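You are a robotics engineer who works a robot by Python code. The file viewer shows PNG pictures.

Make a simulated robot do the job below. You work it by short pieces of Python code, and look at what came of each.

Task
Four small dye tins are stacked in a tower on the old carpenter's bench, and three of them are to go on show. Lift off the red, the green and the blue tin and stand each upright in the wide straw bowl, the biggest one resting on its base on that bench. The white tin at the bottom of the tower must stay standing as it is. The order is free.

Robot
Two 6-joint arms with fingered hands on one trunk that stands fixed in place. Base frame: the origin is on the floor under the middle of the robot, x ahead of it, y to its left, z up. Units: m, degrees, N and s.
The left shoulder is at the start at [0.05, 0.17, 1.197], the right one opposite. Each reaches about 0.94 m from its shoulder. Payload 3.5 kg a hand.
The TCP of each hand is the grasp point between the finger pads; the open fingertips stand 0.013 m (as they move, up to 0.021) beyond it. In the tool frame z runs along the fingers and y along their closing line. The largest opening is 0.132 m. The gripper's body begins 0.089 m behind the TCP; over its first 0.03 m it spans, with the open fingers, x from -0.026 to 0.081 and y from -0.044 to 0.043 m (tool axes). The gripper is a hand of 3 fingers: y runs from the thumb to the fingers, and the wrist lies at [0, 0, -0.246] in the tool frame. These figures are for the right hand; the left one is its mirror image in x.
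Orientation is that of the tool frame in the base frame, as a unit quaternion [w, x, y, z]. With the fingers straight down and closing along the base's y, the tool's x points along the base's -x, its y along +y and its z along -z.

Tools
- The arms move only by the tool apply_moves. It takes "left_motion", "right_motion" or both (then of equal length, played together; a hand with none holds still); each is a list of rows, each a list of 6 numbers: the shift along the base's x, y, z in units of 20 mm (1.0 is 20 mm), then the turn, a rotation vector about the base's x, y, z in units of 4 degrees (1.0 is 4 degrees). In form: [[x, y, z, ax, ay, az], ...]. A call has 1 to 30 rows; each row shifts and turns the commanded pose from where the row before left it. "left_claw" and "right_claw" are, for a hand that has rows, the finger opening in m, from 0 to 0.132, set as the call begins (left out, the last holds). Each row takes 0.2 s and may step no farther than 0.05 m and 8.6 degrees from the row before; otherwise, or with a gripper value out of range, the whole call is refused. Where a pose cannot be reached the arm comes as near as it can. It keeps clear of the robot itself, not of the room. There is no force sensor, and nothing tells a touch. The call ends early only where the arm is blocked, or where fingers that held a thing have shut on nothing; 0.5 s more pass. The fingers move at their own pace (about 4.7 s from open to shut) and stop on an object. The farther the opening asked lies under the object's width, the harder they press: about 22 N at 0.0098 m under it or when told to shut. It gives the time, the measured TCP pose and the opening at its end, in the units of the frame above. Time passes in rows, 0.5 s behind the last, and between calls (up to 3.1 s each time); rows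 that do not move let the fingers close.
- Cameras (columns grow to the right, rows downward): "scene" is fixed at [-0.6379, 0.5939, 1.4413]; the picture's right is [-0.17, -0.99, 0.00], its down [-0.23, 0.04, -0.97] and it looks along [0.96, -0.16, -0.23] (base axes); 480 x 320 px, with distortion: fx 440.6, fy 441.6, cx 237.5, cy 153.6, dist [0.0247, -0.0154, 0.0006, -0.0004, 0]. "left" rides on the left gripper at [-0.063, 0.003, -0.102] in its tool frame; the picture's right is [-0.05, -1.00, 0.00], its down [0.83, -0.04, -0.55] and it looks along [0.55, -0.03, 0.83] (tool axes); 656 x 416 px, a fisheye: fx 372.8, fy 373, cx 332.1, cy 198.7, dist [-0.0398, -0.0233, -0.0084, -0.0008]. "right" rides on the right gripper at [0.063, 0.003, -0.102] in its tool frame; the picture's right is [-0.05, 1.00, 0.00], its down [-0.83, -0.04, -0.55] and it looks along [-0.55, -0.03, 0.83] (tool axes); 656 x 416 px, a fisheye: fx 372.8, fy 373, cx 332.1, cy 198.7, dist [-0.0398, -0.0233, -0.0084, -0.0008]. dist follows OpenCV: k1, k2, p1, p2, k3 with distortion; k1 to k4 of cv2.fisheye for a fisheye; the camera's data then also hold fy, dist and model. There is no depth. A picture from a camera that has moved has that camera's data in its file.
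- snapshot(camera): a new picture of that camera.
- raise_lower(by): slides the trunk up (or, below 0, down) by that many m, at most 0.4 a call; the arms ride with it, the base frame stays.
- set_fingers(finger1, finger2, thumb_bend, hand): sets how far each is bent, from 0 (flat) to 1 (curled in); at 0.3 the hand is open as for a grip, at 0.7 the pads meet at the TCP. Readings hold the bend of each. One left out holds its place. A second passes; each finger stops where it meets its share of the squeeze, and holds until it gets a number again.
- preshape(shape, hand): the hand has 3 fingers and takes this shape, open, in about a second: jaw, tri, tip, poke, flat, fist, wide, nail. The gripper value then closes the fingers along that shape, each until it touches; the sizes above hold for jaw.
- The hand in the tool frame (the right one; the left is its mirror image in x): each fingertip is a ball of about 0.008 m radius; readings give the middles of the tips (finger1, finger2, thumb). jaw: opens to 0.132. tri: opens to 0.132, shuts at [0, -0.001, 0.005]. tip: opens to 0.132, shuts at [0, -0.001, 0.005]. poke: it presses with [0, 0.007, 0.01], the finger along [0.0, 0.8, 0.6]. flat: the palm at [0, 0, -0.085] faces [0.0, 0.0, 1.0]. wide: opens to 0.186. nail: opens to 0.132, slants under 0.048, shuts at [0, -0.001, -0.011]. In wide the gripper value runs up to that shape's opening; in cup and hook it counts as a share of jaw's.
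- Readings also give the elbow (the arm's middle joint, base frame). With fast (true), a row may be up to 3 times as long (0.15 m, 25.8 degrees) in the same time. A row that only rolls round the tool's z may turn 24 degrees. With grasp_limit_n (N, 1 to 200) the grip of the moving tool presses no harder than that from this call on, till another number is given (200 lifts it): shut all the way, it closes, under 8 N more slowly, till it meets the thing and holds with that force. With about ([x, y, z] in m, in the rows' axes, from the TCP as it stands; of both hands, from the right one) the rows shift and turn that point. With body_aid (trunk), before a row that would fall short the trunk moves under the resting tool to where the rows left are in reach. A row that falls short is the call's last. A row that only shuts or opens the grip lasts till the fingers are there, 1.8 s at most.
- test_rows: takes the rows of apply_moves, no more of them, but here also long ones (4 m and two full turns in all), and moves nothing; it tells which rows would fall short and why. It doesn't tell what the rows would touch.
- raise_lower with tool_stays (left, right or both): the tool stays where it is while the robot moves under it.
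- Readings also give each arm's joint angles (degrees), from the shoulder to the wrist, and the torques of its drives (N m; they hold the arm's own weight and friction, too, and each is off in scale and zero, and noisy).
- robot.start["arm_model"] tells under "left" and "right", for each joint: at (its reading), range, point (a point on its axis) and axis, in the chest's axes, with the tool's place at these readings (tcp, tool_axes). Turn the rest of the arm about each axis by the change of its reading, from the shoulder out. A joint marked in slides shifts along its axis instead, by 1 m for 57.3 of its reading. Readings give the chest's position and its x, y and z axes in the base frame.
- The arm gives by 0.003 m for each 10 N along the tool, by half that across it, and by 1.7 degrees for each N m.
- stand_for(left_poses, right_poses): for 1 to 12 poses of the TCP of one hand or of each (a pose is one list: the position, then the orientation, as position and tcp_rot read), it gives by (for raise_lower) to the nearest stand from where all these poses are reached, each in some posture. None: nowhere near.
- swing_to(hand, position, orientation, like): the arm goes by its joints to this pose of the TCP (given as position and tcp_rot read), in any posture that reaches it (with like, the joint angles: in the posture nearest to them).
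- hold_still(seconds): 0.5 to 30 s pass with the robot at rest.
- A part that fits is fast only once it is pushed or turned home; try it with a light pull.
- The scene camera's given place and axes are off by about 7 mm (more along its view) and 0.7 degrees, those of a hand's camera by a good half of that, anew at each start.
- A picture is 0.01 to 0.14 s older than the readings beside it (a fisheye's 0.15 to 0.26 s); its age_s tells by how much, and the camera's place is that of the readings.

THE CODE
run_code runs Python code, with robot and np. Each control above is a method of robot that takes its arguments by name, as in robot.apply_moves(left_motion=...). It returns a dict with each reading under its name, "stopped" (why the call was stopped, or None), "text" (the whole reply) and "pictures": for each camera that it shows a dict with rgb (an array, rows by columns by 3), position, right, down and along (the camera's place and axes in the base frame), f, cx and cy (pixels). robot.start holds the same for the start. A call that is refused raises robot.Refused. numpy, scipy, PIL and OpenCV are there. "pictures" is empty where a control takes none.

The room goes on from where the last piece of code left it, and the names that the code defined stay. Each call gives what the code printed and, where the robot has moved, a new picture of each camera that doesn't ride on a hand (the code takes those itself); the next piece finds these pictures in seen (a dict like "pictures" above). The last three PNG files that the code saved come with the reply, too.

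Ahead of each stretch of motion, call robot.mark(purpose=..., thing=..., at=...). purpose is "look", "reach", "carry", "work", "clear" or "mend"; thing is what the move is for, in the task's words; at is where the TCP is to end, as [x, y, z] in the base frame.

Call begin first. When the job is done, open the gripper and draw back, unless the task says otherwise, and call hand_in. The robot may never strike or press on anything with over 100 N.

Request:
begin()

```text
The code runs in /workdir/runs/start0.
time: 0.0
left_position: [0.6828, 0.17, 1.1185]
left_tcp_rot: [-0.001, 0.0, 1.0, -0.001]
left_grip_width: 0.132
left_shape: jaw
left_bend: [0.3, 0.3, 0.3]
left_fingertips: [[-0.0131, 0.0749, 0.0049], [0.0117, 0.0729, 0.0047], [0.0001, -0.0754, 0.0037]]
left_joint angles: [0.0, 104.9, 0.0, 13.4, 0.0, -104.9, 90.0]
left_joint torques: [-0.18, 13.91, 0.14, 5.34, 0.11, -0.14, -0.17]
left_elbow: [0.5851, 0.1722, 1.3407]
right_position: [0.6407, 0.0245, 1.2334]
right_tcp_rot: [0.0, 0.001, 1.0, 0.0]
right_grip_width: 0.1318
right_shape: jaw
right_bend: [0.3, 0.3, 0.3]
right_fingertips: [[0.0118, 0.0738, 0.004], [-0.012, 0.0743, 0.0048], [-0.0003, -0.0746, 0.0033]]
right_joint angles: [-18.3, 114.8, 0.0, 15.1, 0.0, -114.7, -71.6]
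right_joint torques: [-0.07, 14.65, -0.24, 9.98, 0.15, -0.07, 0.11]
right_elbow: [0.5531, -0.0046, 1.4407]
trunk travel left (down, up): [-0.682, 0.028]
chest position: [0.0025, -0.0006, 1.1946]
chest axes: [[1.0, 0.0, -0.0012], [0.0, 1.0, -0.0003], [0.0012, 0.0003, 1.0]]
at 0 s; pictures: scene
```

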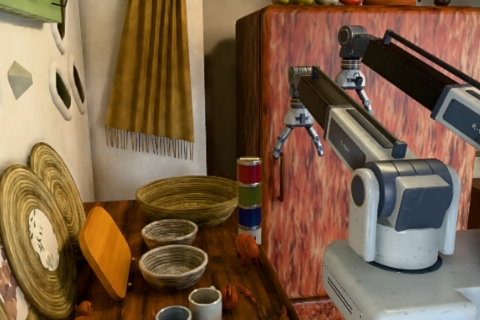

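```python
from PIL import Image
import cv2
P={}
for c in ['scene','left','right']:
    r=robot.snapshot(camera=c)
    p=r['pictures'][c]; P[c]=p
    print(c,{k:v for k,v in p.items() if k!='rgb'})
    im=Image.fromarray(p['rgb']); 
    s=3 if c=='scene' else 2
    im.resize((im.width*s,im.height*s),Image.LANCZOS).save(c+'.png')
print(robot.start['arm_model'])
print(robot.start.keys())
```

```text
scene {'position': array([-0.6379,  0.5939,  1.4413]), 'right': array([-0.1685, -0.9857,  0.    ]), 'down': array([-0.2296,  0.0392, -0.9725]), 'along': array([ 0.9586, -0.1638, -0.2329]), 'f': 440.6, 'cx': 237.5, 'cy': 153.6, 'fy': 441.6, 'dist': array([ 0.0247, -0.0154,  0.0006, -0.0004,  0.    ]), 'model': 'radial', 'age_s': 0.032}
left {'position': array([0.7462, 0.1741, 1.2178]), 'right': array([ 5.270e-02, -9.986e-01,  9.000e-04]), 'down': array([-0.8295, -0.0432,  0.5569]), 'along': array([-0.5561, -0.0301, -0.8306]), 'f': 372.8, 'cx': 332.1, 'cy': 198.7, 'fy': 373.0, 'dist': array([-0.0398, -0.0233, -0.0084, -0.0008]), 'model': 'fisheye', 'age_s': 0.2}
right {'position': array([0.5779, 0.0285, 1.3361]), 'right': array([5.300e-02, 9.986e-01, 5.000e-04]), 'down': array([ 0.8309, -0.0444,  0.5547]), 'along': array([ 0.5539, -0.029 , -0.8321]), 'f': 372.8, 'cx': 332.1, 'cy': 198.7, 'fy': 373.0, 'dist': array([-0.0398, -0.0233, -0.0084, -0.0008]), 'model': 'fisheye', 'age_s': 0.162}
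{'left': {'at': [-0.01, 104.94, 0.0, 13.42, -0.01, -104.94, 89.99], 'range': [[-107.0, 107.0], [38.0, 138.0], [0.0, 0.0], [0.0, 16.0], [-164.0, 164.0], [-115.0, 115.0], [-172.0, 172.0]], 'point': [[0.0488, 0.1697, -0.1291], [0.0486, 0.1697, 0.0009], [0.3384, 0.1696, 0.0786], [0.5839, 0.1695, 0.1444], [0.5839, 0.1695, 0.1444], [0.6805, 0.1695, 0.1703], [0.6805, 0.1695, 0.1053]], 'axis': [[-0.0012, -0.0003, 1.0], [-0.0002, -1.0, -0.0003], [0.0, 0.0, 0.0], [0.9659, -0.0003, 0.259], [-0.9659, 0.0003, -0.259], [-0.0002, -1.0, -0.0004], [-0.0013, -0.0004, 1.0]], 'slides': [False, False, False, True, False, False, False], 'tcp': [0.6808, 0.1696, -0.0761], 'tool_axes': [[-1.0, 0.0005, -0.0013], [0.0005, 1.0, 0.0004], [0.0013, 0.0004, -1.0]]}, 'right': {'at': [-18.31, 114.77, 0.0, 15.06, 0.02, -114.73, -71.63], 'range': [[-107.0, 107.0], [38.0, 138.0], [0.0, 0.0], [0.0, 16.0], [-164.0, 164.0], [-115.0, 115.0], [-172.0, 172.0]], 'point': [[0.0488, -0.1703, -0.1292], [0.0486, -0.1703, 0.0008], [0.3071, -0.0848, 0.1268], [0.5508, -0.0041, 0.2456], [0.5508, -0.0041, 0.2456], [0.6369, 0.0244, 0.2876], [0.6371, 0.0244, 0.2226]], 'axis': [[0.0012, 0.0003, -1.0], [0.3141, -0.9494, 0.0001], [0.0, 0.0, 0.0], [0.8616, 0.2851, 0.42], [0.8616, 0.2851, 0.42], [0.3143, -0.9493, -0.0002], [0.0018, 0.0008, -1.0]], 'slides': [False, False, False, True, False, False, False], 'tcp': [0.6374, 0.0246, 0.0413], 'tool_axes': [[-1.0, 0.001, -0.0018], [0.001, 1.0, 0.0008], [0.0018, 0.0008, -1.0]]}}
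dict_keys(['stopped', 'text', 'time', 'left_position', 'left_tcp_rot', 'left_grip_width', 'left_shape', 'left_bend', 'left_fingertips', 'left_joint angles', 'left_joint torques', 'left_elbow', 'right_position', 'right_tcp_rot', 'right_grip_width', 'right_shape', 'right_bend', 'right_fingertips', 'right_joint angles', 'right_joint torques', 'right_elbow', 'trunk travel left (down, up)', 'chest position', 'chest axes', 'pictures', 'arm_model'])
at 0 s; pictures: scene.png, left.png, right.png
```

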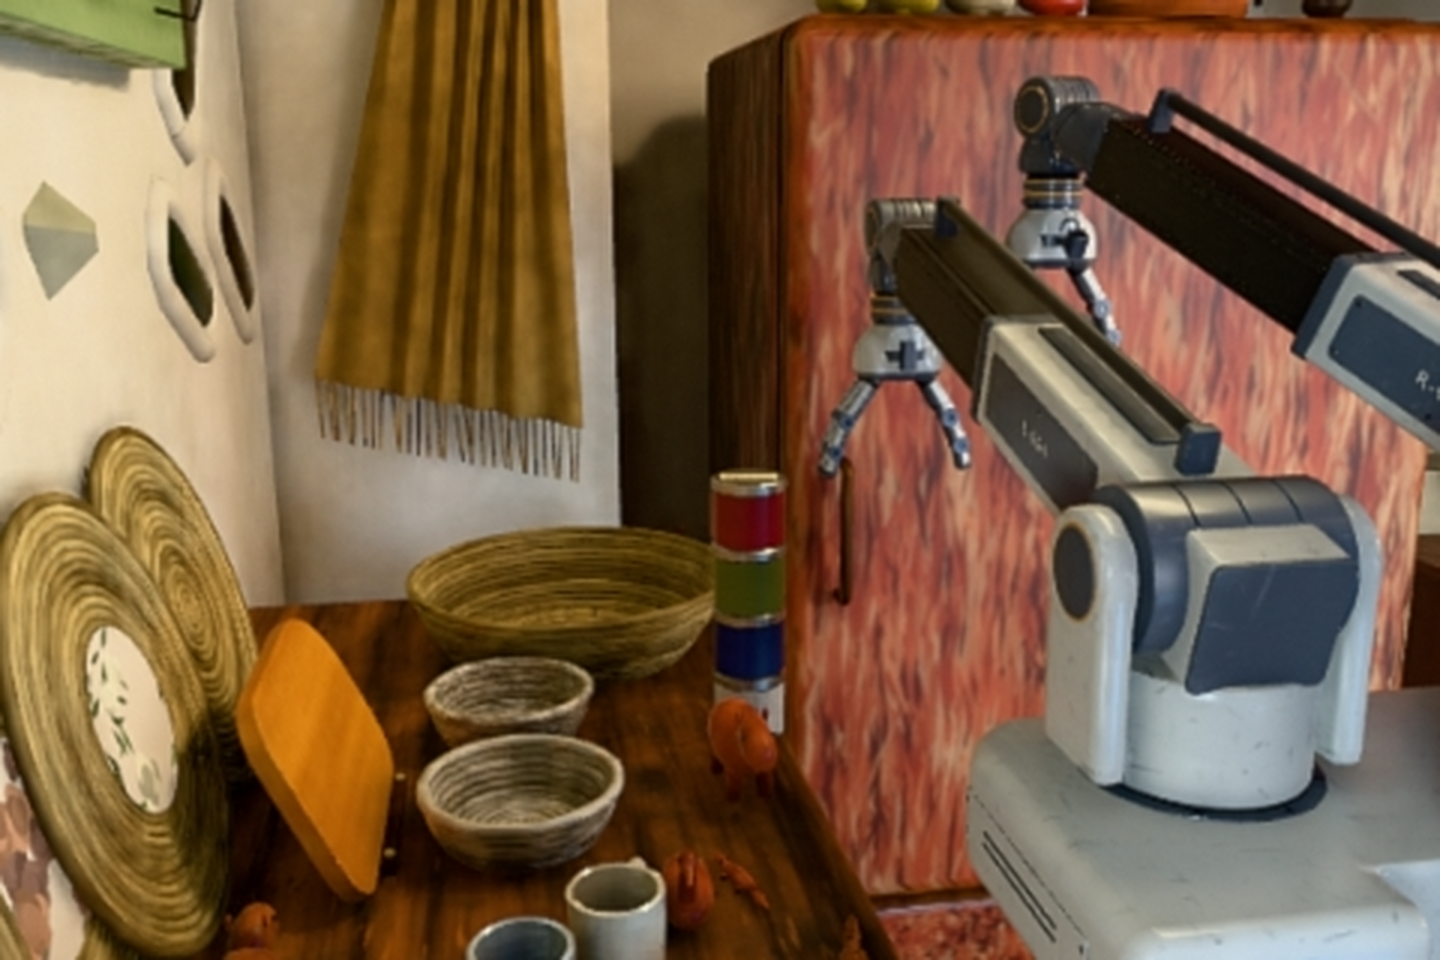

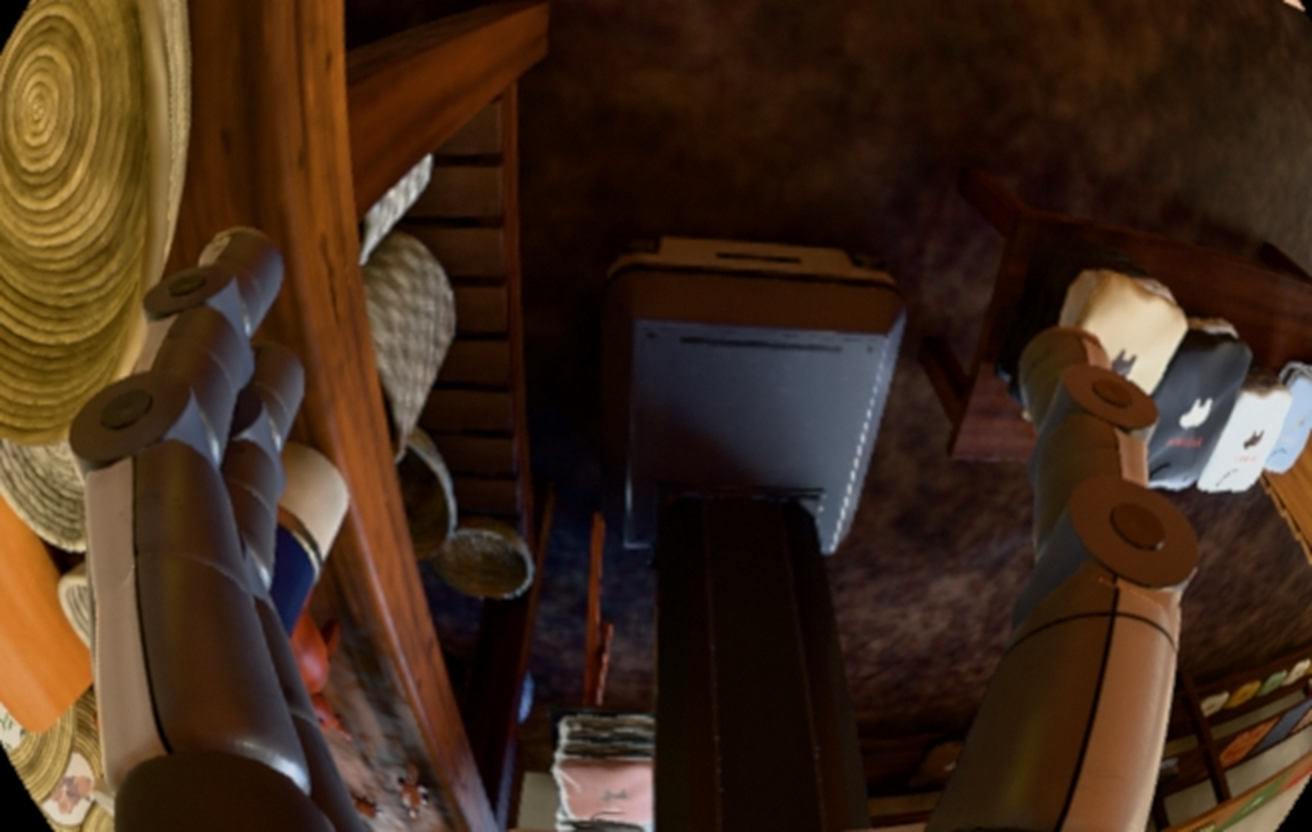

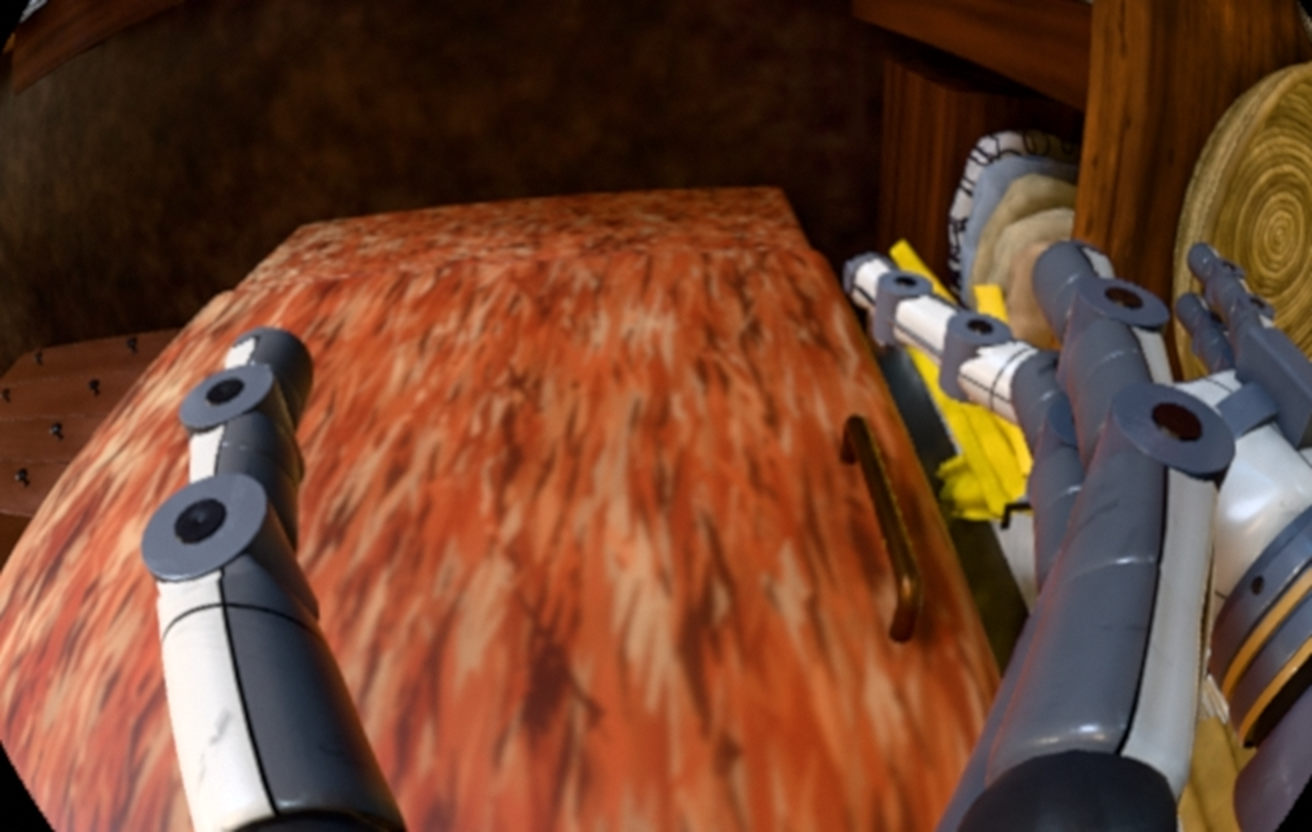

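```python
from scipy.spatial.transform import Rotation as Rot
from scipy.optimize import least_squares
def KK(p): return np.array([[p['f'],0,p['cx']],[0,p['fy'],p['cy']],[0,0,1.]])
def RR(p): return np.array([p['right'],p['down'],p['along']]).T
def ray(p,u,v):
    pt=np.array([[[u,v]]],float)
    if p['model']=='fisheye': n=cv2.fisheye.undistortPoints(pt,KK(p),np.array(p['dist'],float))
    else: n=cv2.undistortPoints(pt,KK(p),np.array(p['dist'],float))
    d=RR(p)@np.array([n[0,0,0],n[0,0,1],1]); return np.array(p['position']),d/np.linalg.norm(d)
def proj(p,X):
    X=np.atleast_2d(np.array(X,float)); c=(X-p['position'])@RR(p)
    if p['model']=='fisheye':
        r=np.hypot(c[:,0],c[:,1]); th=np.arctan2(r,c[:,2]); k=p['dist']
        td=th*(1+k[0]*th**2+k[1]*th**4+k[2]*th**6+k[3]*th**8)
        return np.stack([p['f']*td*c[:,0]/r+p['cx'],p['fy']*td*c[:,1]/r+p['cy']],1)
    return cv2.projectPoints(c,np.zeros(3),np.zeros(3),KK(p),np.array(p['dist'],float))[0][:,0]
def onz(p,u,v,z):
    o,d=ray(p,u,v); return o+d*(z-o[2])/d[2]
def tri(rs):
    A=sum(np.eye(3)-np.outer(d,d) for o,d in rs); b=sum((np.eye(3)-np.outer(d,d))@o for o,d in rs)
    X=np.linalg.solve(A,b); return X,[np.linalg.norm(np.cross(X-o,d)) for o,d in rs]
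def crop(p,x0,y0,x1,y1,s,name,pts=None,gam=1.0,grid=10):
    a=p['rgb'][y0:y1,x0:x1].astype(np.float32)/255
    a=(a**gam*255).astype(np.uint8)
    a=cv2.resize(a,None,fx=s,fy=s,interpolation=cv2.INTER_CUBIC)
    f=lambda u,v:(int(round((u-x0+.5)*s-.5)),int(round((v-y0+.5)*s-.5)))
    if grid:
        for u in range((x0//grid+1)*grid,x1,grid):
            q=f(u,y0);cv2.line(a,(q[0],0),(q[0],8),(255,255,255),1);cv2.putText(a,str(u),(q[0]-12,20),0,.4,(0,255,255),1)
        for v in range((y0//grid+1)*grid,y1,grid):
            q=f(x0,v);cv2.line(a,(0,q[1]),(8,q[1]),(255,255,255),1);cv2.putText(a,str(v),(10,q[1]+4),0,.4,(0,255,255),1)
    if pts is not None:
        for u,v in pts: 
            if np.isfinite(u) and abs(u)<3000 and abs(v)<3000: cv2.circle(a,f(u,v),1,(0,255,255),-1)
    Image.fromarray(a).save(name)
# average several scene pictures
ims=[robot.snapshot(camera='scene')['pictures']['scene']['rgb'].astype(float) for i in range(6)]
P['scene']['rgb']=np.mean(ims,0).astype(np.uint8)
crop(P['scene'],215,148,290,270,9,'a.png',gam=.8)
crop(P['scene'],125,165,260,250,9,'b.png',gam=.8)
crop(P['left'],0,0,260,416,3,'c.png',gam=.8,grid=20)
print(proj(P['scene'],[[0.6828+.0131*-1,0.17+.0749,1.1136],[0.6828,0.17-.0754,1.1148],[0.6407,0.0245-0.0746,1.230]]))
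```

```text
[[276.79325412 155.12503059]
 [320.98550549 151.96952511]
 [371.59569646 117.30193056]]
at 0 s; pictures: a.png, b.png, c.png
```

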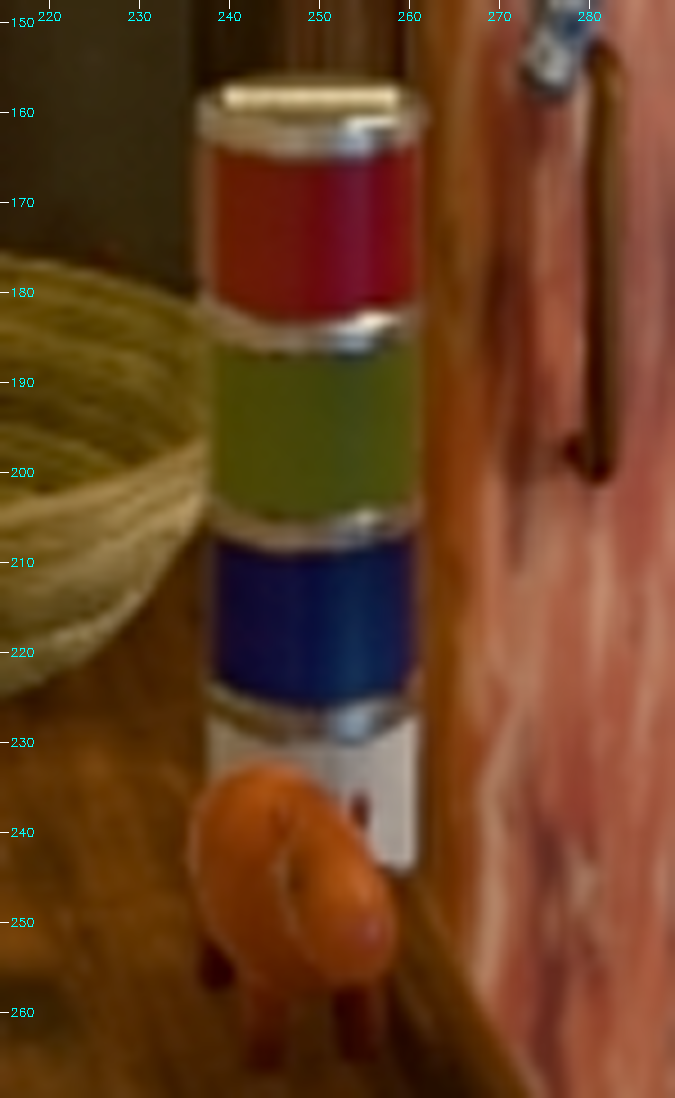

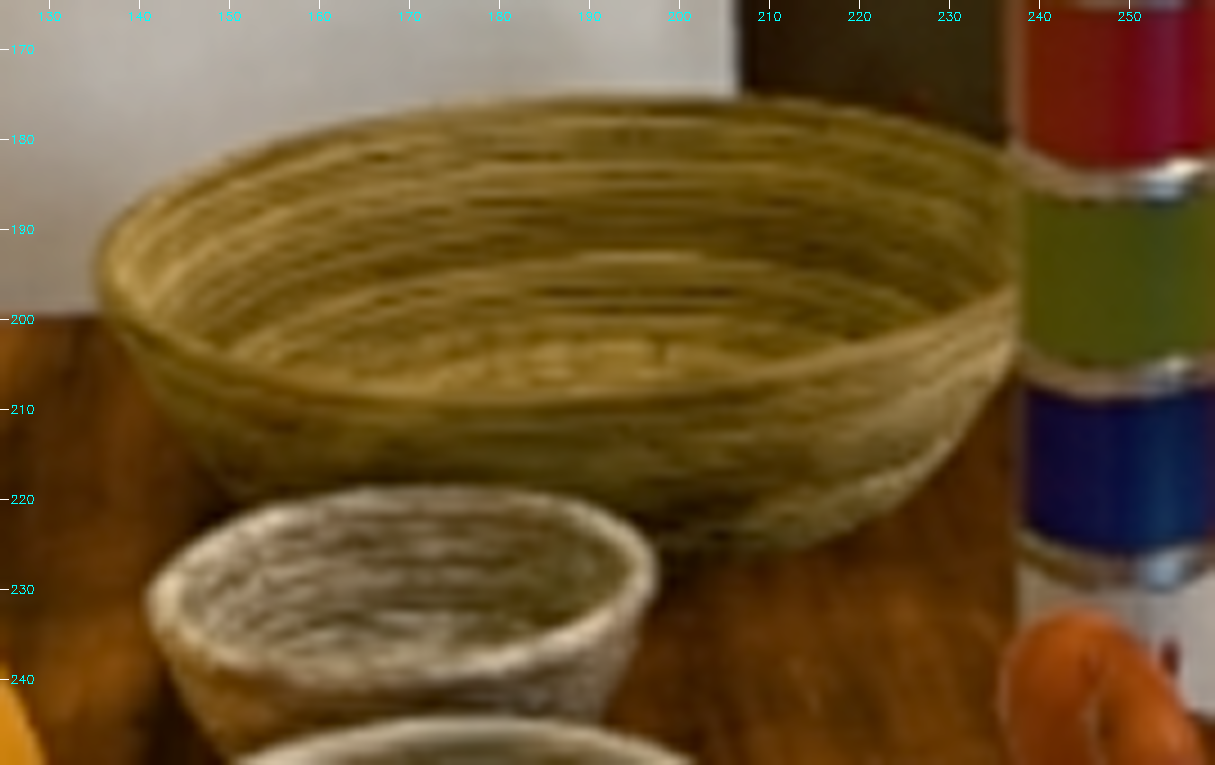

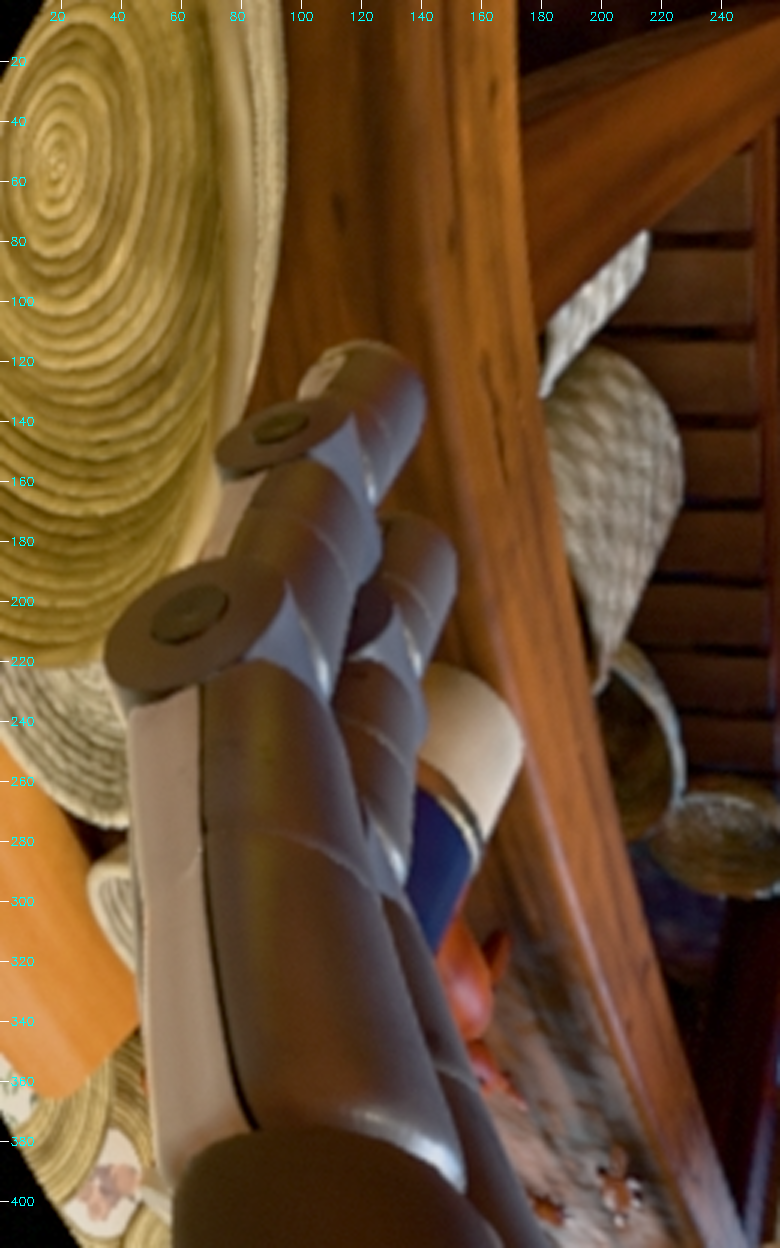

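```python
S,L,Rr=P['scene'],P['left'],P['right']
print('bowl c',tri([ray(L,19,55),ray(Rr,640.5,118)]))
print('bowl c',tri([ray(L,19,55),ray(Rr,640.5,118),ray(S,190,206)]))
def tang(p,u,v,c):
    o,d=ray(p,u,v); d2=d[:2]/np.linalg.norm(d[:2]); w=np.array(c)-o[:2]
    return d2[0]*w[1]-d2[1]*w[0]
def res(q):
    c=q[:2];r=q[2]
    return [tang(S,237.3,170,c)+r,tang(S,261.4,170,c)-r,tang(S,237.8,225,c)+r,tang(S,260.9,235,c)-r,tang(L,174,250,c)-r,tang(L,160,287,c)-r,tang(L,146,314,c)-r]
s=least_squares(res,[.55,.34,.035]);print(s.x,s.fun)
def oncyl(p,u,v,c,r):
    o,d=ray(p,u,v); w=o[:2]-c; a=d[:2]@d[:2]; b=2*w@d[:2]; cc=w@w-r*r
    t=(-b-np.sqrt(max(b*b-4*a*cc,0)))/2/a; return o+t*d
for v in [162,165,184,186.5,205.5,208.5,226.5,230]: print(v,oncyl(S,249.3,v,s.x[:2],s.x[2]))
for uv in [(147,220),(165,228),(148,262),(145,265)]: print(uv,oncyl(L,*uv,s.x[:2],s.x[2]))
# bowl rim fit
rim=[(S,135,195),(S,150,181.5),(S,170,176.7),(S,195,175),(S,220,176.5),(S,235,181),(S,150,206.5),(S,175,209.5),(S,200,208.5),(S,225,203),(L,95,30),(L,94,70),(L,88,110),(L,82,132),(Rr,587,150),(Rr,592,100),(Rr,615,55),(Rr,645,32)]
def res2(q): return [np.linalg.norm(onz(p,u,v,q[2])[:2]-q[:2])-q[3] for p,u,v in rim]
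s2=least_squares(res2,[.8,.5,.9,.18]);print(s2.x,np.round(s2.fun,3))
crop(Rr,520,0,656,220,5,'a.png',gam=.8,grid=20)
```

```text
bowl c (array([0.72192551, 0.52186675, 0.92286022]), [np.float64(0.0011859617473998962), np.float64(0.0011859617473998752)])
bowl c (array([0.72209264, 0.51337726, 0.93515642]), [np.float64(0.005075384370384039), np.float64(0.0043787532641649295), np.float64(0.008309894397976959)])
[0.30734874 0.40461445 0.02720952] [-0.00061276 -0.0003931   0.00055666  0.00039099  0.00085324 -0.0026535
  0.00174627]
162 [0.28081312 0.41063262 1.1981103 ]
165 [0.28080379 0.41059133 1.1913121 ]
184 [0.28074563 0.41032693 1.14774487]
186.5 [0.28073811 0.41029176 1.141946  ]
205.5 [0.2806819  0.41002159 1.097364  ]
208.5 [0.28067319 0.40997846 1.09024159]
226.5 [0.28062191 0.40971683 1.04702456]
230 [0.28061214 0.40966539 1.03852439]
(147, 220) [0.36852035 0.4801123  0.74636859]
(165, 228) [0.34200768 0.45456347 0.73256461]
(148, 262) [0.34154431 0.45404377 0.82274471]
(145, 265) [0.3430961  0.45577275 0.83191906]
[0.7313717  0.51406372 0.99325708 0.17746833] [-0.002  0.     0.    -0.003  0.002 -0.002  0.005  0.    -0.004 -0.01
 -0.001 -0.002 -0.005 -0.008 -0.     0.014  0.011  0.003]
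at 0 s; pictures: a.png
```

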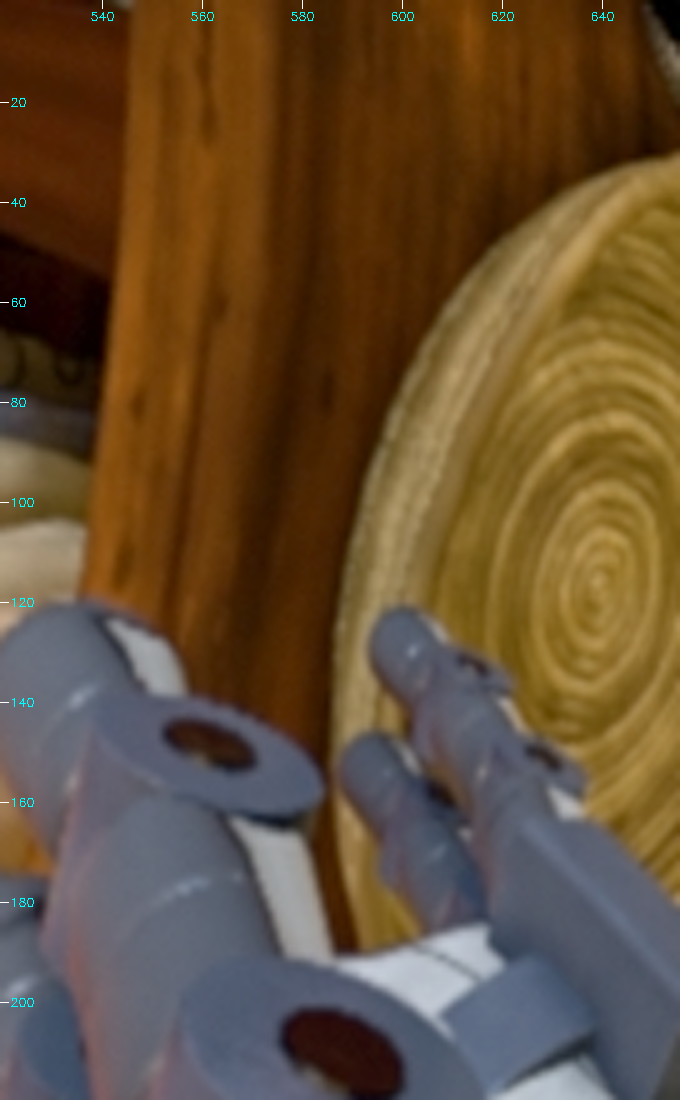

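```python
def res(q):
    c=q[:2];r=q[2]
    return [tang(S,237.3,170,c)+r,tang(S,261.4,170,c)-r,tang(S,237.8,225,c)+r,tang(S,260.9,235,c)-r,tang(L,174,250,c)+r,tang(L,160,287,c)+r,tang(L,146,314,c)+r]
s=least_squares(res,[.55,.34,.035]);print(s.x,s.fun)
for v in [162,165,184,186.5,205.5,208.5,226.5,230]: print(v,oncyl(S,249.3,v,s.x[:2],s.x[2]))
for uv in [(147,220),(165,228),(148,262),(145,265)]: print(uv,oncyl(L,*uv,s.x[:2],s.x[2]))
rim=[(S,135,195),(S,150,181.5),(S,170,176.7),(S,195,175),(S,220,176.5),(S,235,181),(S,150,206.5),(S,175,209.5),(S,200,208.5),(S,225,203),(L,80,30),(L,83,70),(L,82,110),(Rr,603,110),(Rr,611,80),(Rr,622,57),(Rr,645,33)]
s2=least_squares(res2,[.8,.5,.9,.18]);print(s2.x,np.round(s2.fun,3))
print('bowl c',tri([ray(L,19,55),ray(Rr,638.7,117)]))
for uv in [(135,20),(142,100),(166,220),(200,320)]: print('edge',onz(L,*uv,0.91))
for uv in [(262,247),(300,319),(100,200),(83,203)]: print('edge',onz(S,*uv,0.91))
print('pig',onz(S,244,266,.91),onz(S,254,265,.91),onz(S,239,257,.91))
print('small bowl',onz(S,170,230,.97),onz(S,174,262,.97))
crop(L,110,200,200,380,6,'a.png',gam=.8)
```

```text
[0.48171469 0.36970436 0.03225482] [-0.00069319 -0.00048526  0.00069194  0.00044347  0.00056244 -0.00175631
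  0.00115333]
162 [0.45025714 0.37683147 1.1532573 ]
165 [0.45024609 0.37678256 1.14520526]
184 [0.45017728 0.37646938 1.09360263]
186.5 [0.45016838 0.37642772 1.08673424]
205.5 [0.45010187 0.37610771 1.03392967]
208.5 [0.45009156 0.37605662 1.02549362]
226.5 [0.45003089 0.37574673 0.97430578]
230 [0.45001933 0.37568579 0.96423786]
(147, 220) [0.51323466 0.36285854 0.92700546]
(165, 228) [0.50126998 0.34405355 0.92376   ]
(148, 262) [0.50091723 0.34378842 0.97833653]
(145, 265) [0.502073   0.34468611 0.98410353]
[0.71321132 0.51874762 0.99969929 0.17314242] [-0.003 -0.002 -0.001 -0.002  0.005  0.002  0.005  0.002 -0.    -0.005
 -0.001 -0.002 -0.004  0.001  0.004  0.003 -0.003]
bowl c (array([0.72193583, 0.52124542, 0.92073588]), [np.float64(0.0008346790155639327), np.float64(0.0008346790155639894)])
edge [0.7231496  0.34926064 0.91      ]
edge [0.64334651 0.34915027 0.91      ]
edge [0.50161536 0.34792234 0.91      ]
edge [0.32094673 0.34132464 0.91      ]
edge [0.45402042 0.33899515 0.91      ]
edge [0.11950397 0.33654516 0.91      ]
edge [0.92869781 0.82722222 0.91      ]
edge [0.9064658  0.88189097 0.91      ]
pig [0.35596528 0.40749806 0.91      ] [0.35685865 0.38170897 0.91      ] [0.40613568 0.41148592 0.91      ]
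small bowl [0.4728541  0.58651273 0.97      ] [0.28924303 0.58139421 0.97      ]
at 0 s; pictures: a.png
```

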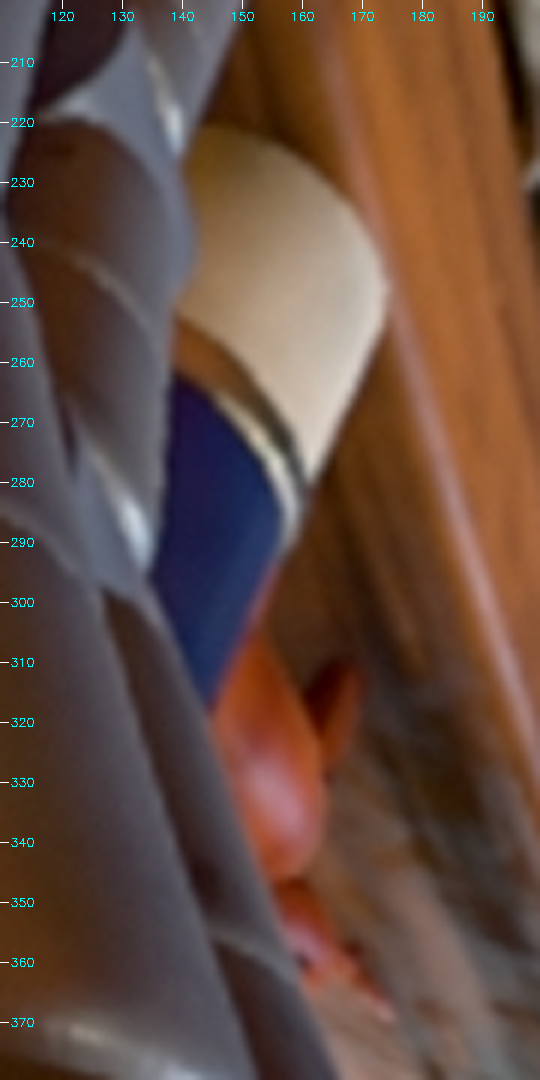

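```python
from scipy.interpolate import CubicSpline, PchipInterpolator
from scipy.spatial.transform import Slerp
def q2R(q): return Rot.from_quat([q[1],q[2],q[3],q[0]])
def R2q(R): q=R.as_quat(); return [float(q[3]),float(q[0]),float(q[1]),float(q[2])]
R0=q2R([0,0,1,0])
def ori(yaw,tilt): return Rot.from_euler('z',yaw,degrees=True)*Rot.from_euler('y',-tilt,degrees=True)*R0
print(ori(25,14).as_matrix())
cmd={'p':np.array(robot.start['left_position']),'R':q2R(robot.start['left_tcp_rot'])}
def plan(wps,Rend=None,n=None,v=0.16,blend=0.04,rspan=(0,1),start=None):
    st=start or cmd
    pts=[st['p']]+[np.array(w,float) for w in wps]
    path=[pts[0]]
    for i in range(1,len(pts)-1):
        a,b,c=pts[i-1:i+2]; la,lc=np.linalg.norm(a-b),np.linalg.norm(c-b)
        A=b+(a-b)/la*min(blend,la/2); C=b+(c-b)/lc*min(blend,lc/2)
        for t in np.linspace(0,1,15): path.append((1-t)**2*A+2*t*(1-t)*b+t*t*C)
    path.append(pts[-1]); path=np.array(path)
    sl=np.r_[0,np.cumsum(np.linalg.norm(np.diff(path,axis=0),axis=1))]; Lg=sl[-1]
    Rend=st['R'] if Rend is None else Rend
    rv=(Rend*st['R'].inv()).as_rotvec(degrees=True)
    if n is None: n=int(max(3,np.ceil(Lg/v/0.2),np.ceil(np.linalg.norm(rv)/4.5/(rspan[1]-rspan[0]))))
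    t=np.linspace(0,1,n+1); u=0.5-0.5*np.cos(np.pi*t); u=0.85*u+0.15*t
    pp=np.stack([np.interp(u*Lg,sl,path[:,k]) for k in range(3)],1)
    w=np.clip((u-rspan[0])/(rspan[1]-rspan[0]),0,1)
    rows=np.hstack([np.diff(pp,axis=0)/0.02,np.outer(np.diff(w),rv)/4])
    return rows.tolist(),{'p':pts[-1],'R':Rend}
def show(r):
    for k in ['stopped','time','left_position','left_tcp_rot','left_grip_width','left_bend','left_fingertips','left_joint angles','left_joint torques','chest position']: print(k,r.get(k))
def go(rows,end,**kw):
    r=robot.apply_moves(left_motion=rows,**kw); cmd.update(end); show(r)
    print('err',np.round(np.array(r['left_position'])-cmd['p'],4),np.round((q2R(r['left_tcp_rot'])*cmd['R'].inv()).as_rotvec(degrees=True),2))
    return r
def snap(c,n=3):
    ps=[robot.snapshot(camera=c)['pictures'][c] for i in range(n)]
    p=dict(ps[-1]); p['rgb']=np.mean([q['rgb'].astype(float) for q in ps],0).astype(np.uint8); return p
def armq(p,R,sz=1.196):
    w=np.array(p)-R.apply([0,0,.246])-[0.0513,0.169,sz]
    return round(np.linalg.norm(w),3),round(np.degrees(np.arcsin(w[2]/np.linalg.norm(w))),1),round(np.degrees(np.arccos(R.apply([0,0,1])@w/np.linalg.norm(w))),1)
for tilt in [10,14,18]:
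  for yaw in [0,25]:
    R=ori(yaw,tilt)
    print(tilt,yaw,[armq(p,R) for p in [(.48,.37,1.2),(.48,.37,1.125),(.48,.37,1.005),(.72,.52,.955)]])
for wps in [[(.57,.40,1.2)],[(.57,.40,1.2),(.48,.37,1.18),(.48,.37,1.005)],[(.57,.40,1.2),(.72,.52,1.1),(.72,.52,.955)]]:
    rows,e=plan(wps,ori(20,14),rspan=(0,.5))
    print(robot.test_rows(left_motion=rows)['text'])
```

```text
[[-8.79386572e-01 -4.22618262e-01  2.19255698e-01]
 [-4.10064693e-01  9.06307787e-01  1.02240611e-01]
 [-2.41921896e-01  6.93889390e-18 -9.70295726e-01]]
10 0 [(np.float64(0.5), np.float64(29.5), np.float64(110.5)), (np.float64(0.468), np.float64(21.5), np.float64(102.6)), (np.float64(0.438), np.float64(6.7), np.float64(87.8)), (np.float64(0.718), np.float64(0.1), np.float64(81.4))]
10 25 [(np.float64(0.496), np.float64(29.8), np.float64(109.8)), (np.float64(0.464), np.float64(21.7), np.float64(101.7)), (np.float64(0.434), np.float64(6.8), np.float64(86.8)), (np.float64(0.713), np.float64(0.1), np.float64(80.1))]
14 0 [(np.float64(0.485), np.float64(30.0), np.float64(107.5)), (np.float64(0.453), np.float64(21.7), np.float64(99.3)), (np.float64(0.423), np.float64(6.5), np.float64(84.2)), (np.float64(0.703), np.float64(-0.2), np.float64(77.7))]
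14 25 [(np.float64(0.48), np.float64(30.4), np.float64(106.4)), (np.float64(0.447), np.float64(22.1), np.float64(98.1)), (np.float64(0.417), np.float64(6.6), np.float64(82.6)), (np.float64(0.696), np.float64(-0.2), np.float64(75.8))]
18 0 [(np.float64(0.471), np.float64(30.4), np.float64(104.4)), (np.float64(0.437), np.float64(21.9), np.float64(96.0)), (np.float64(0.408), np.float64(6.0), np.float64(80.4)), (np.float64(0.689), np.float64(-0.6), np.float64(74.0))]
18 25 [(np.float64(0.463), np.float64(30.9), np.float64(102.9)), (np.float64(0.43), np.float64(22.3), np.float64(94.3)), (np.float64(0.4), np.float64(6.2), np.float64(78.2)), (np.float64(0.679), np.float64(-0.6), np.float64(71.4))]
every row is in reach
left fingertips at the last pose, as now bent (base frame): [[0.556, 0.474, 1.199], [0.534, 0.466, 1.193], [0.596, 0.33, 1.197]]
left hand would fall short: row 16 (row 16: joint 3 at its end (1 is at the shoulder); short by 0.016 m and 0.0 degrees; the last pose is in reach with the trunk moved by -0.05 m; with body_aid the robot looks for a place from which the rows are in reach)
left fingertips at the last pose, as now bent (base frame): [[0.466, 0.444, 1.004], [0.444, 0.436, 0.998], [0.506, 0.3, 1.001]]
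left hand would fall short: row 14 (row 14: joint 3 at its end (1 is at the shoulder); short by 0.009 m and 0.0 degrees; another posture of the arm reaches the last pose; with body_aid the robot looks for a place from which the rows are in reach)
left fingertips at the last pose, as now bent (base frame): [[0.706, 0.594, 0.954], [0.684, 0.586, 0.948], [0.746, 0.45, 0.951]]
at 0 s; pictures: scene
```

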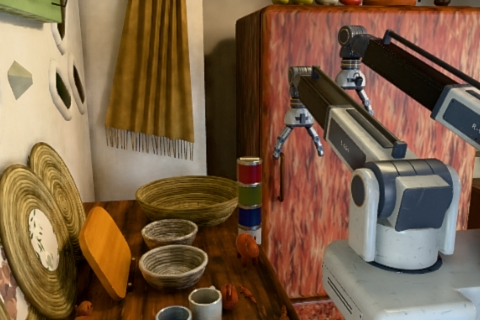

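```python
def armq(p,R,sz=1.196):
    w=np.array(p)-R.apply([0,0,.246])-[0.0513,0.169,sz]
    return np.round([np.linalg.norm(w),np.degrees(np.arcsin(w[2]/np.linalg.norm(w))),np.degrees(np.arccos(R.apply([0,0,1])@w/np.linalg.norm(w)))],3)
for wps,R in [([(.57,.40,1.19),(.70,.51,1.1),(.70,.51,.955)],ori(25,14)),([(.57,.40,1.19),(.71,.515,1.1),(.71,.515,.955)],ori(25,14)),([(.57,.40,1.19),(.68,.5,1.0),(.72,.52,.955)],ori(25,14)),([(.57,.40,1.19),(.68,.5,1.0),(.74,.53,.955)],ori(25,14)),
   ([(.57,.40,1.19),(.48,.37,1.125)],ori(25,14)),([(.57,.40,1.19),(.48,.37,1.125),(.48,.37,1.005)],ori(25,10)),([(.57,.40,1.19),(.48,.37,1.125),(.48,.37,1.005)],ori(-15,14)),([(.57,.40,1.19),(.48,.37,1.2)],ori(25,14)),([(.57,.40,1.19),(.48,.37,1.17)],ori(25,14))]:
    rows,e=plan(wps,R,rspan=(0,.5))
    print(wps[-1],armq(wps[-1],R),robot.test_rows(left_motion=rows)['text'].split('\n')[0],len(rows))
th=np.linspace(0,2*np.pi,90)
def circ(c,r,z): return np.stack([c[0]+r*np.cos(th),c[1]+r*np.sin(th),z+0*th],1)
crop(S,125,165,260,250,9,'b.png',gam=.8,pts=proj(S,np.vstack([circ((.716,.519),.11,.93),circ((.716,.519),.173,.9997)])))
crop(L,0,0,160,260,4,'c.png',gam=.8,pts=proj(L,np.vstack([circ((.722,.521),r,.921) for r in (.05,.1,.12)]+[circ((.716,.519),.173,.9997)])))
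```

```text
(0.7, 0.51, 0.955) [ 0.673 -0.196 75.823] every row is in reach 19
(0.71, 0.515, 0.955) [ 0.685 -0.193 75.826] every row is in reach 19
(0.72, 0.52, 0.955) [ 0.696 -0.19  75.829] every row is in reach 18
(0.74, 0.53, 0.955) [ 0.718 -0.184 75.834] left hand would fall short: row 17, 18 (row 17: joint 3 at its end (1 is at the shoulder); short by 0.017 m and 0.0 degrees; no clear posture reaches the last pose from here; it does with the tool turned by [28.0, -11.0, 5.0] degrees about the base axes; with body_aid the robot looks for a place from which the rows are in reach) 18
(0.48, 0.37, 1.125) [ 0.447 22.052 98.052] every row is in reach 13
(0.48, 0.37, 1.005) [ 0.434  6.787 86.787] every row is in reach 15
(0.48, 0.37, 1.005) [ 0.432  6.334 86.43 ] every row is in reach 15
(0.48, 0.37, 1.2) [  0.48   30.381 106.381] every row is in reach 13
(0.48, 0.37, 1.17) [  0.465  27.194 103.194] every row is in reach 13
at 0 s; pictures: scene, b.png, c.png
```

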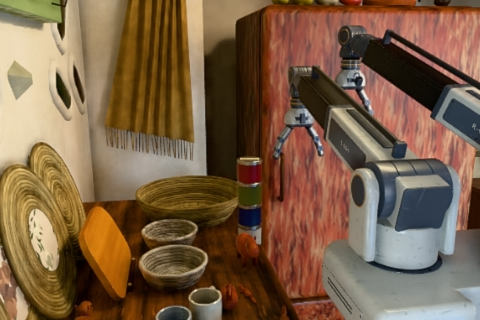

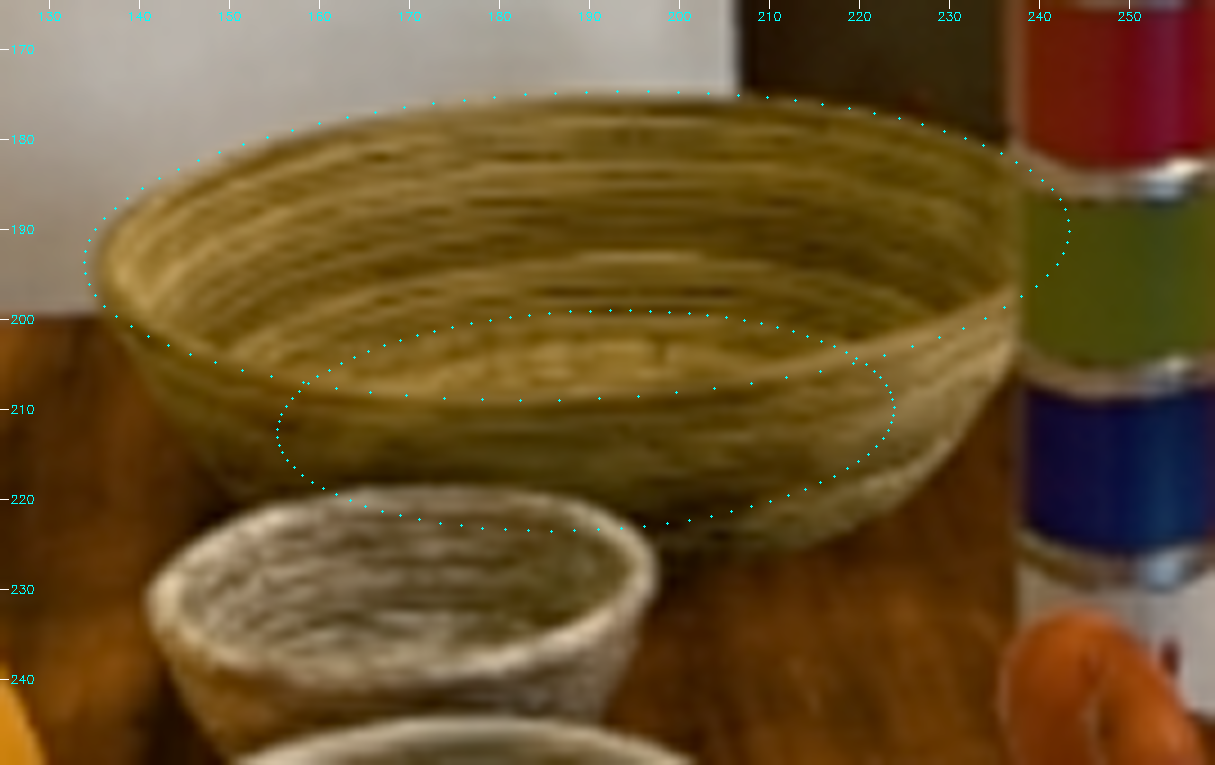

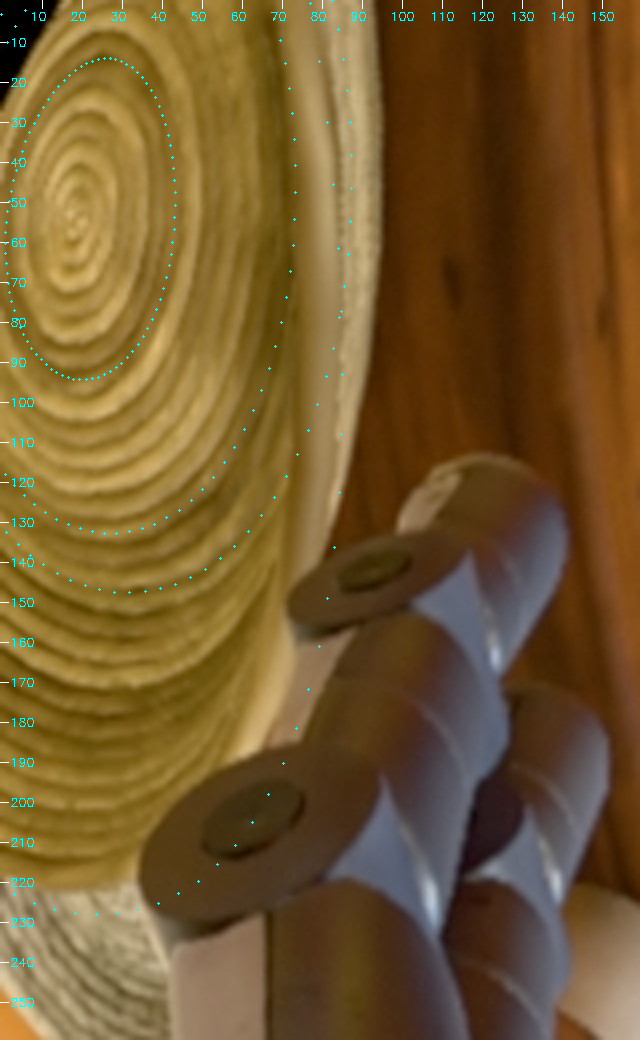

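```python
TILT=27; Rg=ori(-40,TILT)
for p in [(.48,.37,1.2),(.48,.37,1.135),(.475,.375,1.015)]: print(armq(p,Rg))
print(armq((.755,.54,.965),ori(27,TILT)),armq((.755,.54,1.03),ori(27,TILT)))
rows,e=plan([(.53,.33,1.2),(.48,.37,1.19),(.475,.375,1.015)],Rg,rspan=(0,.5))
print(robot.test_rows(left_motion=rows)['text'])
rows,e=plan([(.525,.333,1.2)],Rg)
t=robot.test_rows(left_motion=rows)['text'];print(t,len(rows))
if t.startswith('every'):
    robot.mark(purpose='reach',thing='red tin',at=[0.477,0.374,1.137])
    r=go(rows,e)
    L1=snap('left'); crop(L1,0,0,656,416,2,'a.png',grid=40)
```

```text
[  0.492  26.982 108.874]
[  0.466  19.842 102.543]
[ 0.439  4.987 89.673]
[ 0.684 -0.99  62.014] [ 0.686  4.447 67.451]
every row is in reach
left fingertips at the last pose, as now bent (base frame): [[0.532, 0.423, 1.017], [0.515, 0.437, 1.006], [0.428, 0.316, 1.012]]
every row is in reach
left fingertips at the last pose, as now bent (base frame): [[0.582, 0.381, 1.202], [0.565, 0.395, 1.191], [0.477, 0.274, 1.197]] 11
stopped None
time 3.4
left_position [0.5235, 0.3319, 1.2001]
left_tcp_rot [0.22, 0.332, 0.914, -0.077]
left_grip_width 0.132
left_bend [0.3, 0.3, 0.3]
left_fingertips [[-0.0131, 0.0749, 0.0049], [0.0117, 0.0729, 0.0047], [0.0001, -0.0754, 0.0037]]
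left_joint angles [31.0, 116.5, 0.0, 4.8, 26.3, -105.1, 28.5]
left_joint torques [0.25, 10.17, -0.52, 9.58, 0.36, 0.01, -0.26]
chest position [0.0022, -0.0003, 1.1946]
err [-0.0015 -0.0011  0.0001] [ 0.26 -0.16  0.15]
at 3 s; pictures: scene, a.png
```

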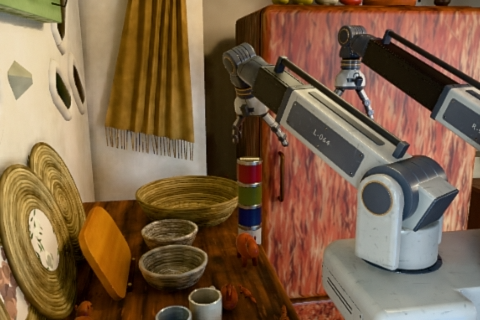

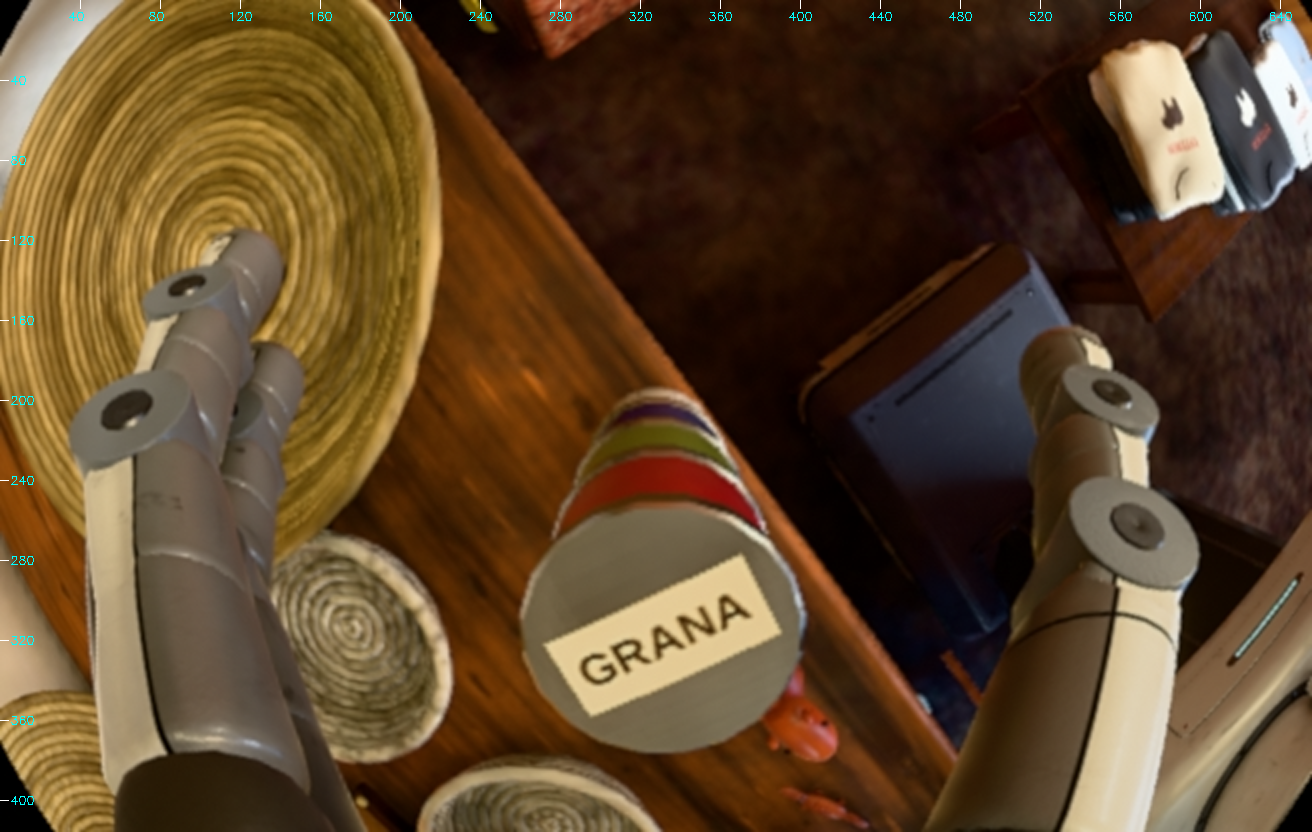

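```python
def tipsW(r): return np.array(r['left_position'])+q2R(r['left_tcp_rot']).apply(r['left_fingertips'])
def ballpts(p,c,rad):
    d=c-p['position']; d/=np.linalg.norm(d); a=np.cross(d,[1,0,0]);a/=np.linalg.norm(a);b=np.cross(d,a)
    return c+rad*(np.outer(np.cos(th),a)+np.outer(np.sin(th),b))
lid=[(261.5,312),(268,285),(290,261),(331,250.5),(372,262),(394,285),(402,312),(394,343),(366,368),(331,376),(295,367),(269,341)]
def fitc(p,uvs,z):
    X=np.array([onz(p,u,v,z)[:2] for u,v in uvs])
    s=least_squares(lambda q:np.linalg.norm(X-q[:2],axis=1)-q[2],[*X.mean(0),.03]); return s.x,np.abs(s.fun).max()
for z in [1.145,1.15,1.155,1.16,1.165]: print(z,fitc(L1,lid,z))
print(tri([ray(L1,331,317),ray(S,249.2,158.5)]))
print(L1['position'],proj(L1,tipsW(r)))
crop(L1,250,180,430,390,5,'a.png',pts=proj(L1,circ(fitc(L1,lid,1.155)[0],fitc(L1,lid,1.155)[0][2],1.155)))
crop(L1,60,90,600,240,3,'b.png',pts=proj(L1,np.vstack([ballpts(L1,c,.008) for c in tipsW(r)])),grid=20)
S1=snap('scene',5)
crop(S1,215,100,300,190,10,'c.png',pts=proj(S1,np.vstack([ballpts(S1,c,.008) for c in tipsW(r)])[::4]))
r1=r
```

```text
1.145 (array([0.46621465, 0.3745479 , 0.03652132]), np.float64(0.0007053364822170657))
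1.15 (array([0.46815119, 0.37319695, 0.03547486]), np.float64(0.0006851262664640395))
1.155 (array([0.47008774, 0.37184601, 0.03442841]), np.float64(0.0006649160507802565))
1.16 (array([0.47202428, 0.37049507, 0.03338195]), np.float64(0.0006447058350070589))
1.165 (array([0.47396082, 0.36914413, 0.0323355 ]), np.float64(0.0006244956192464693))
(array([0.47189822, 0.37196374, 1.15689104]), [np.float64(0.0008774533659330561), np.float64(0.0008774533659329193)])
[0.5338 0.3274 1.3195] [[123.51249995 142.30845999]
 [140.95056708 200.89673172]
 [531.4382854  193.51078985]]
at 3 s; pictures: a.png, b.png, c.png
```

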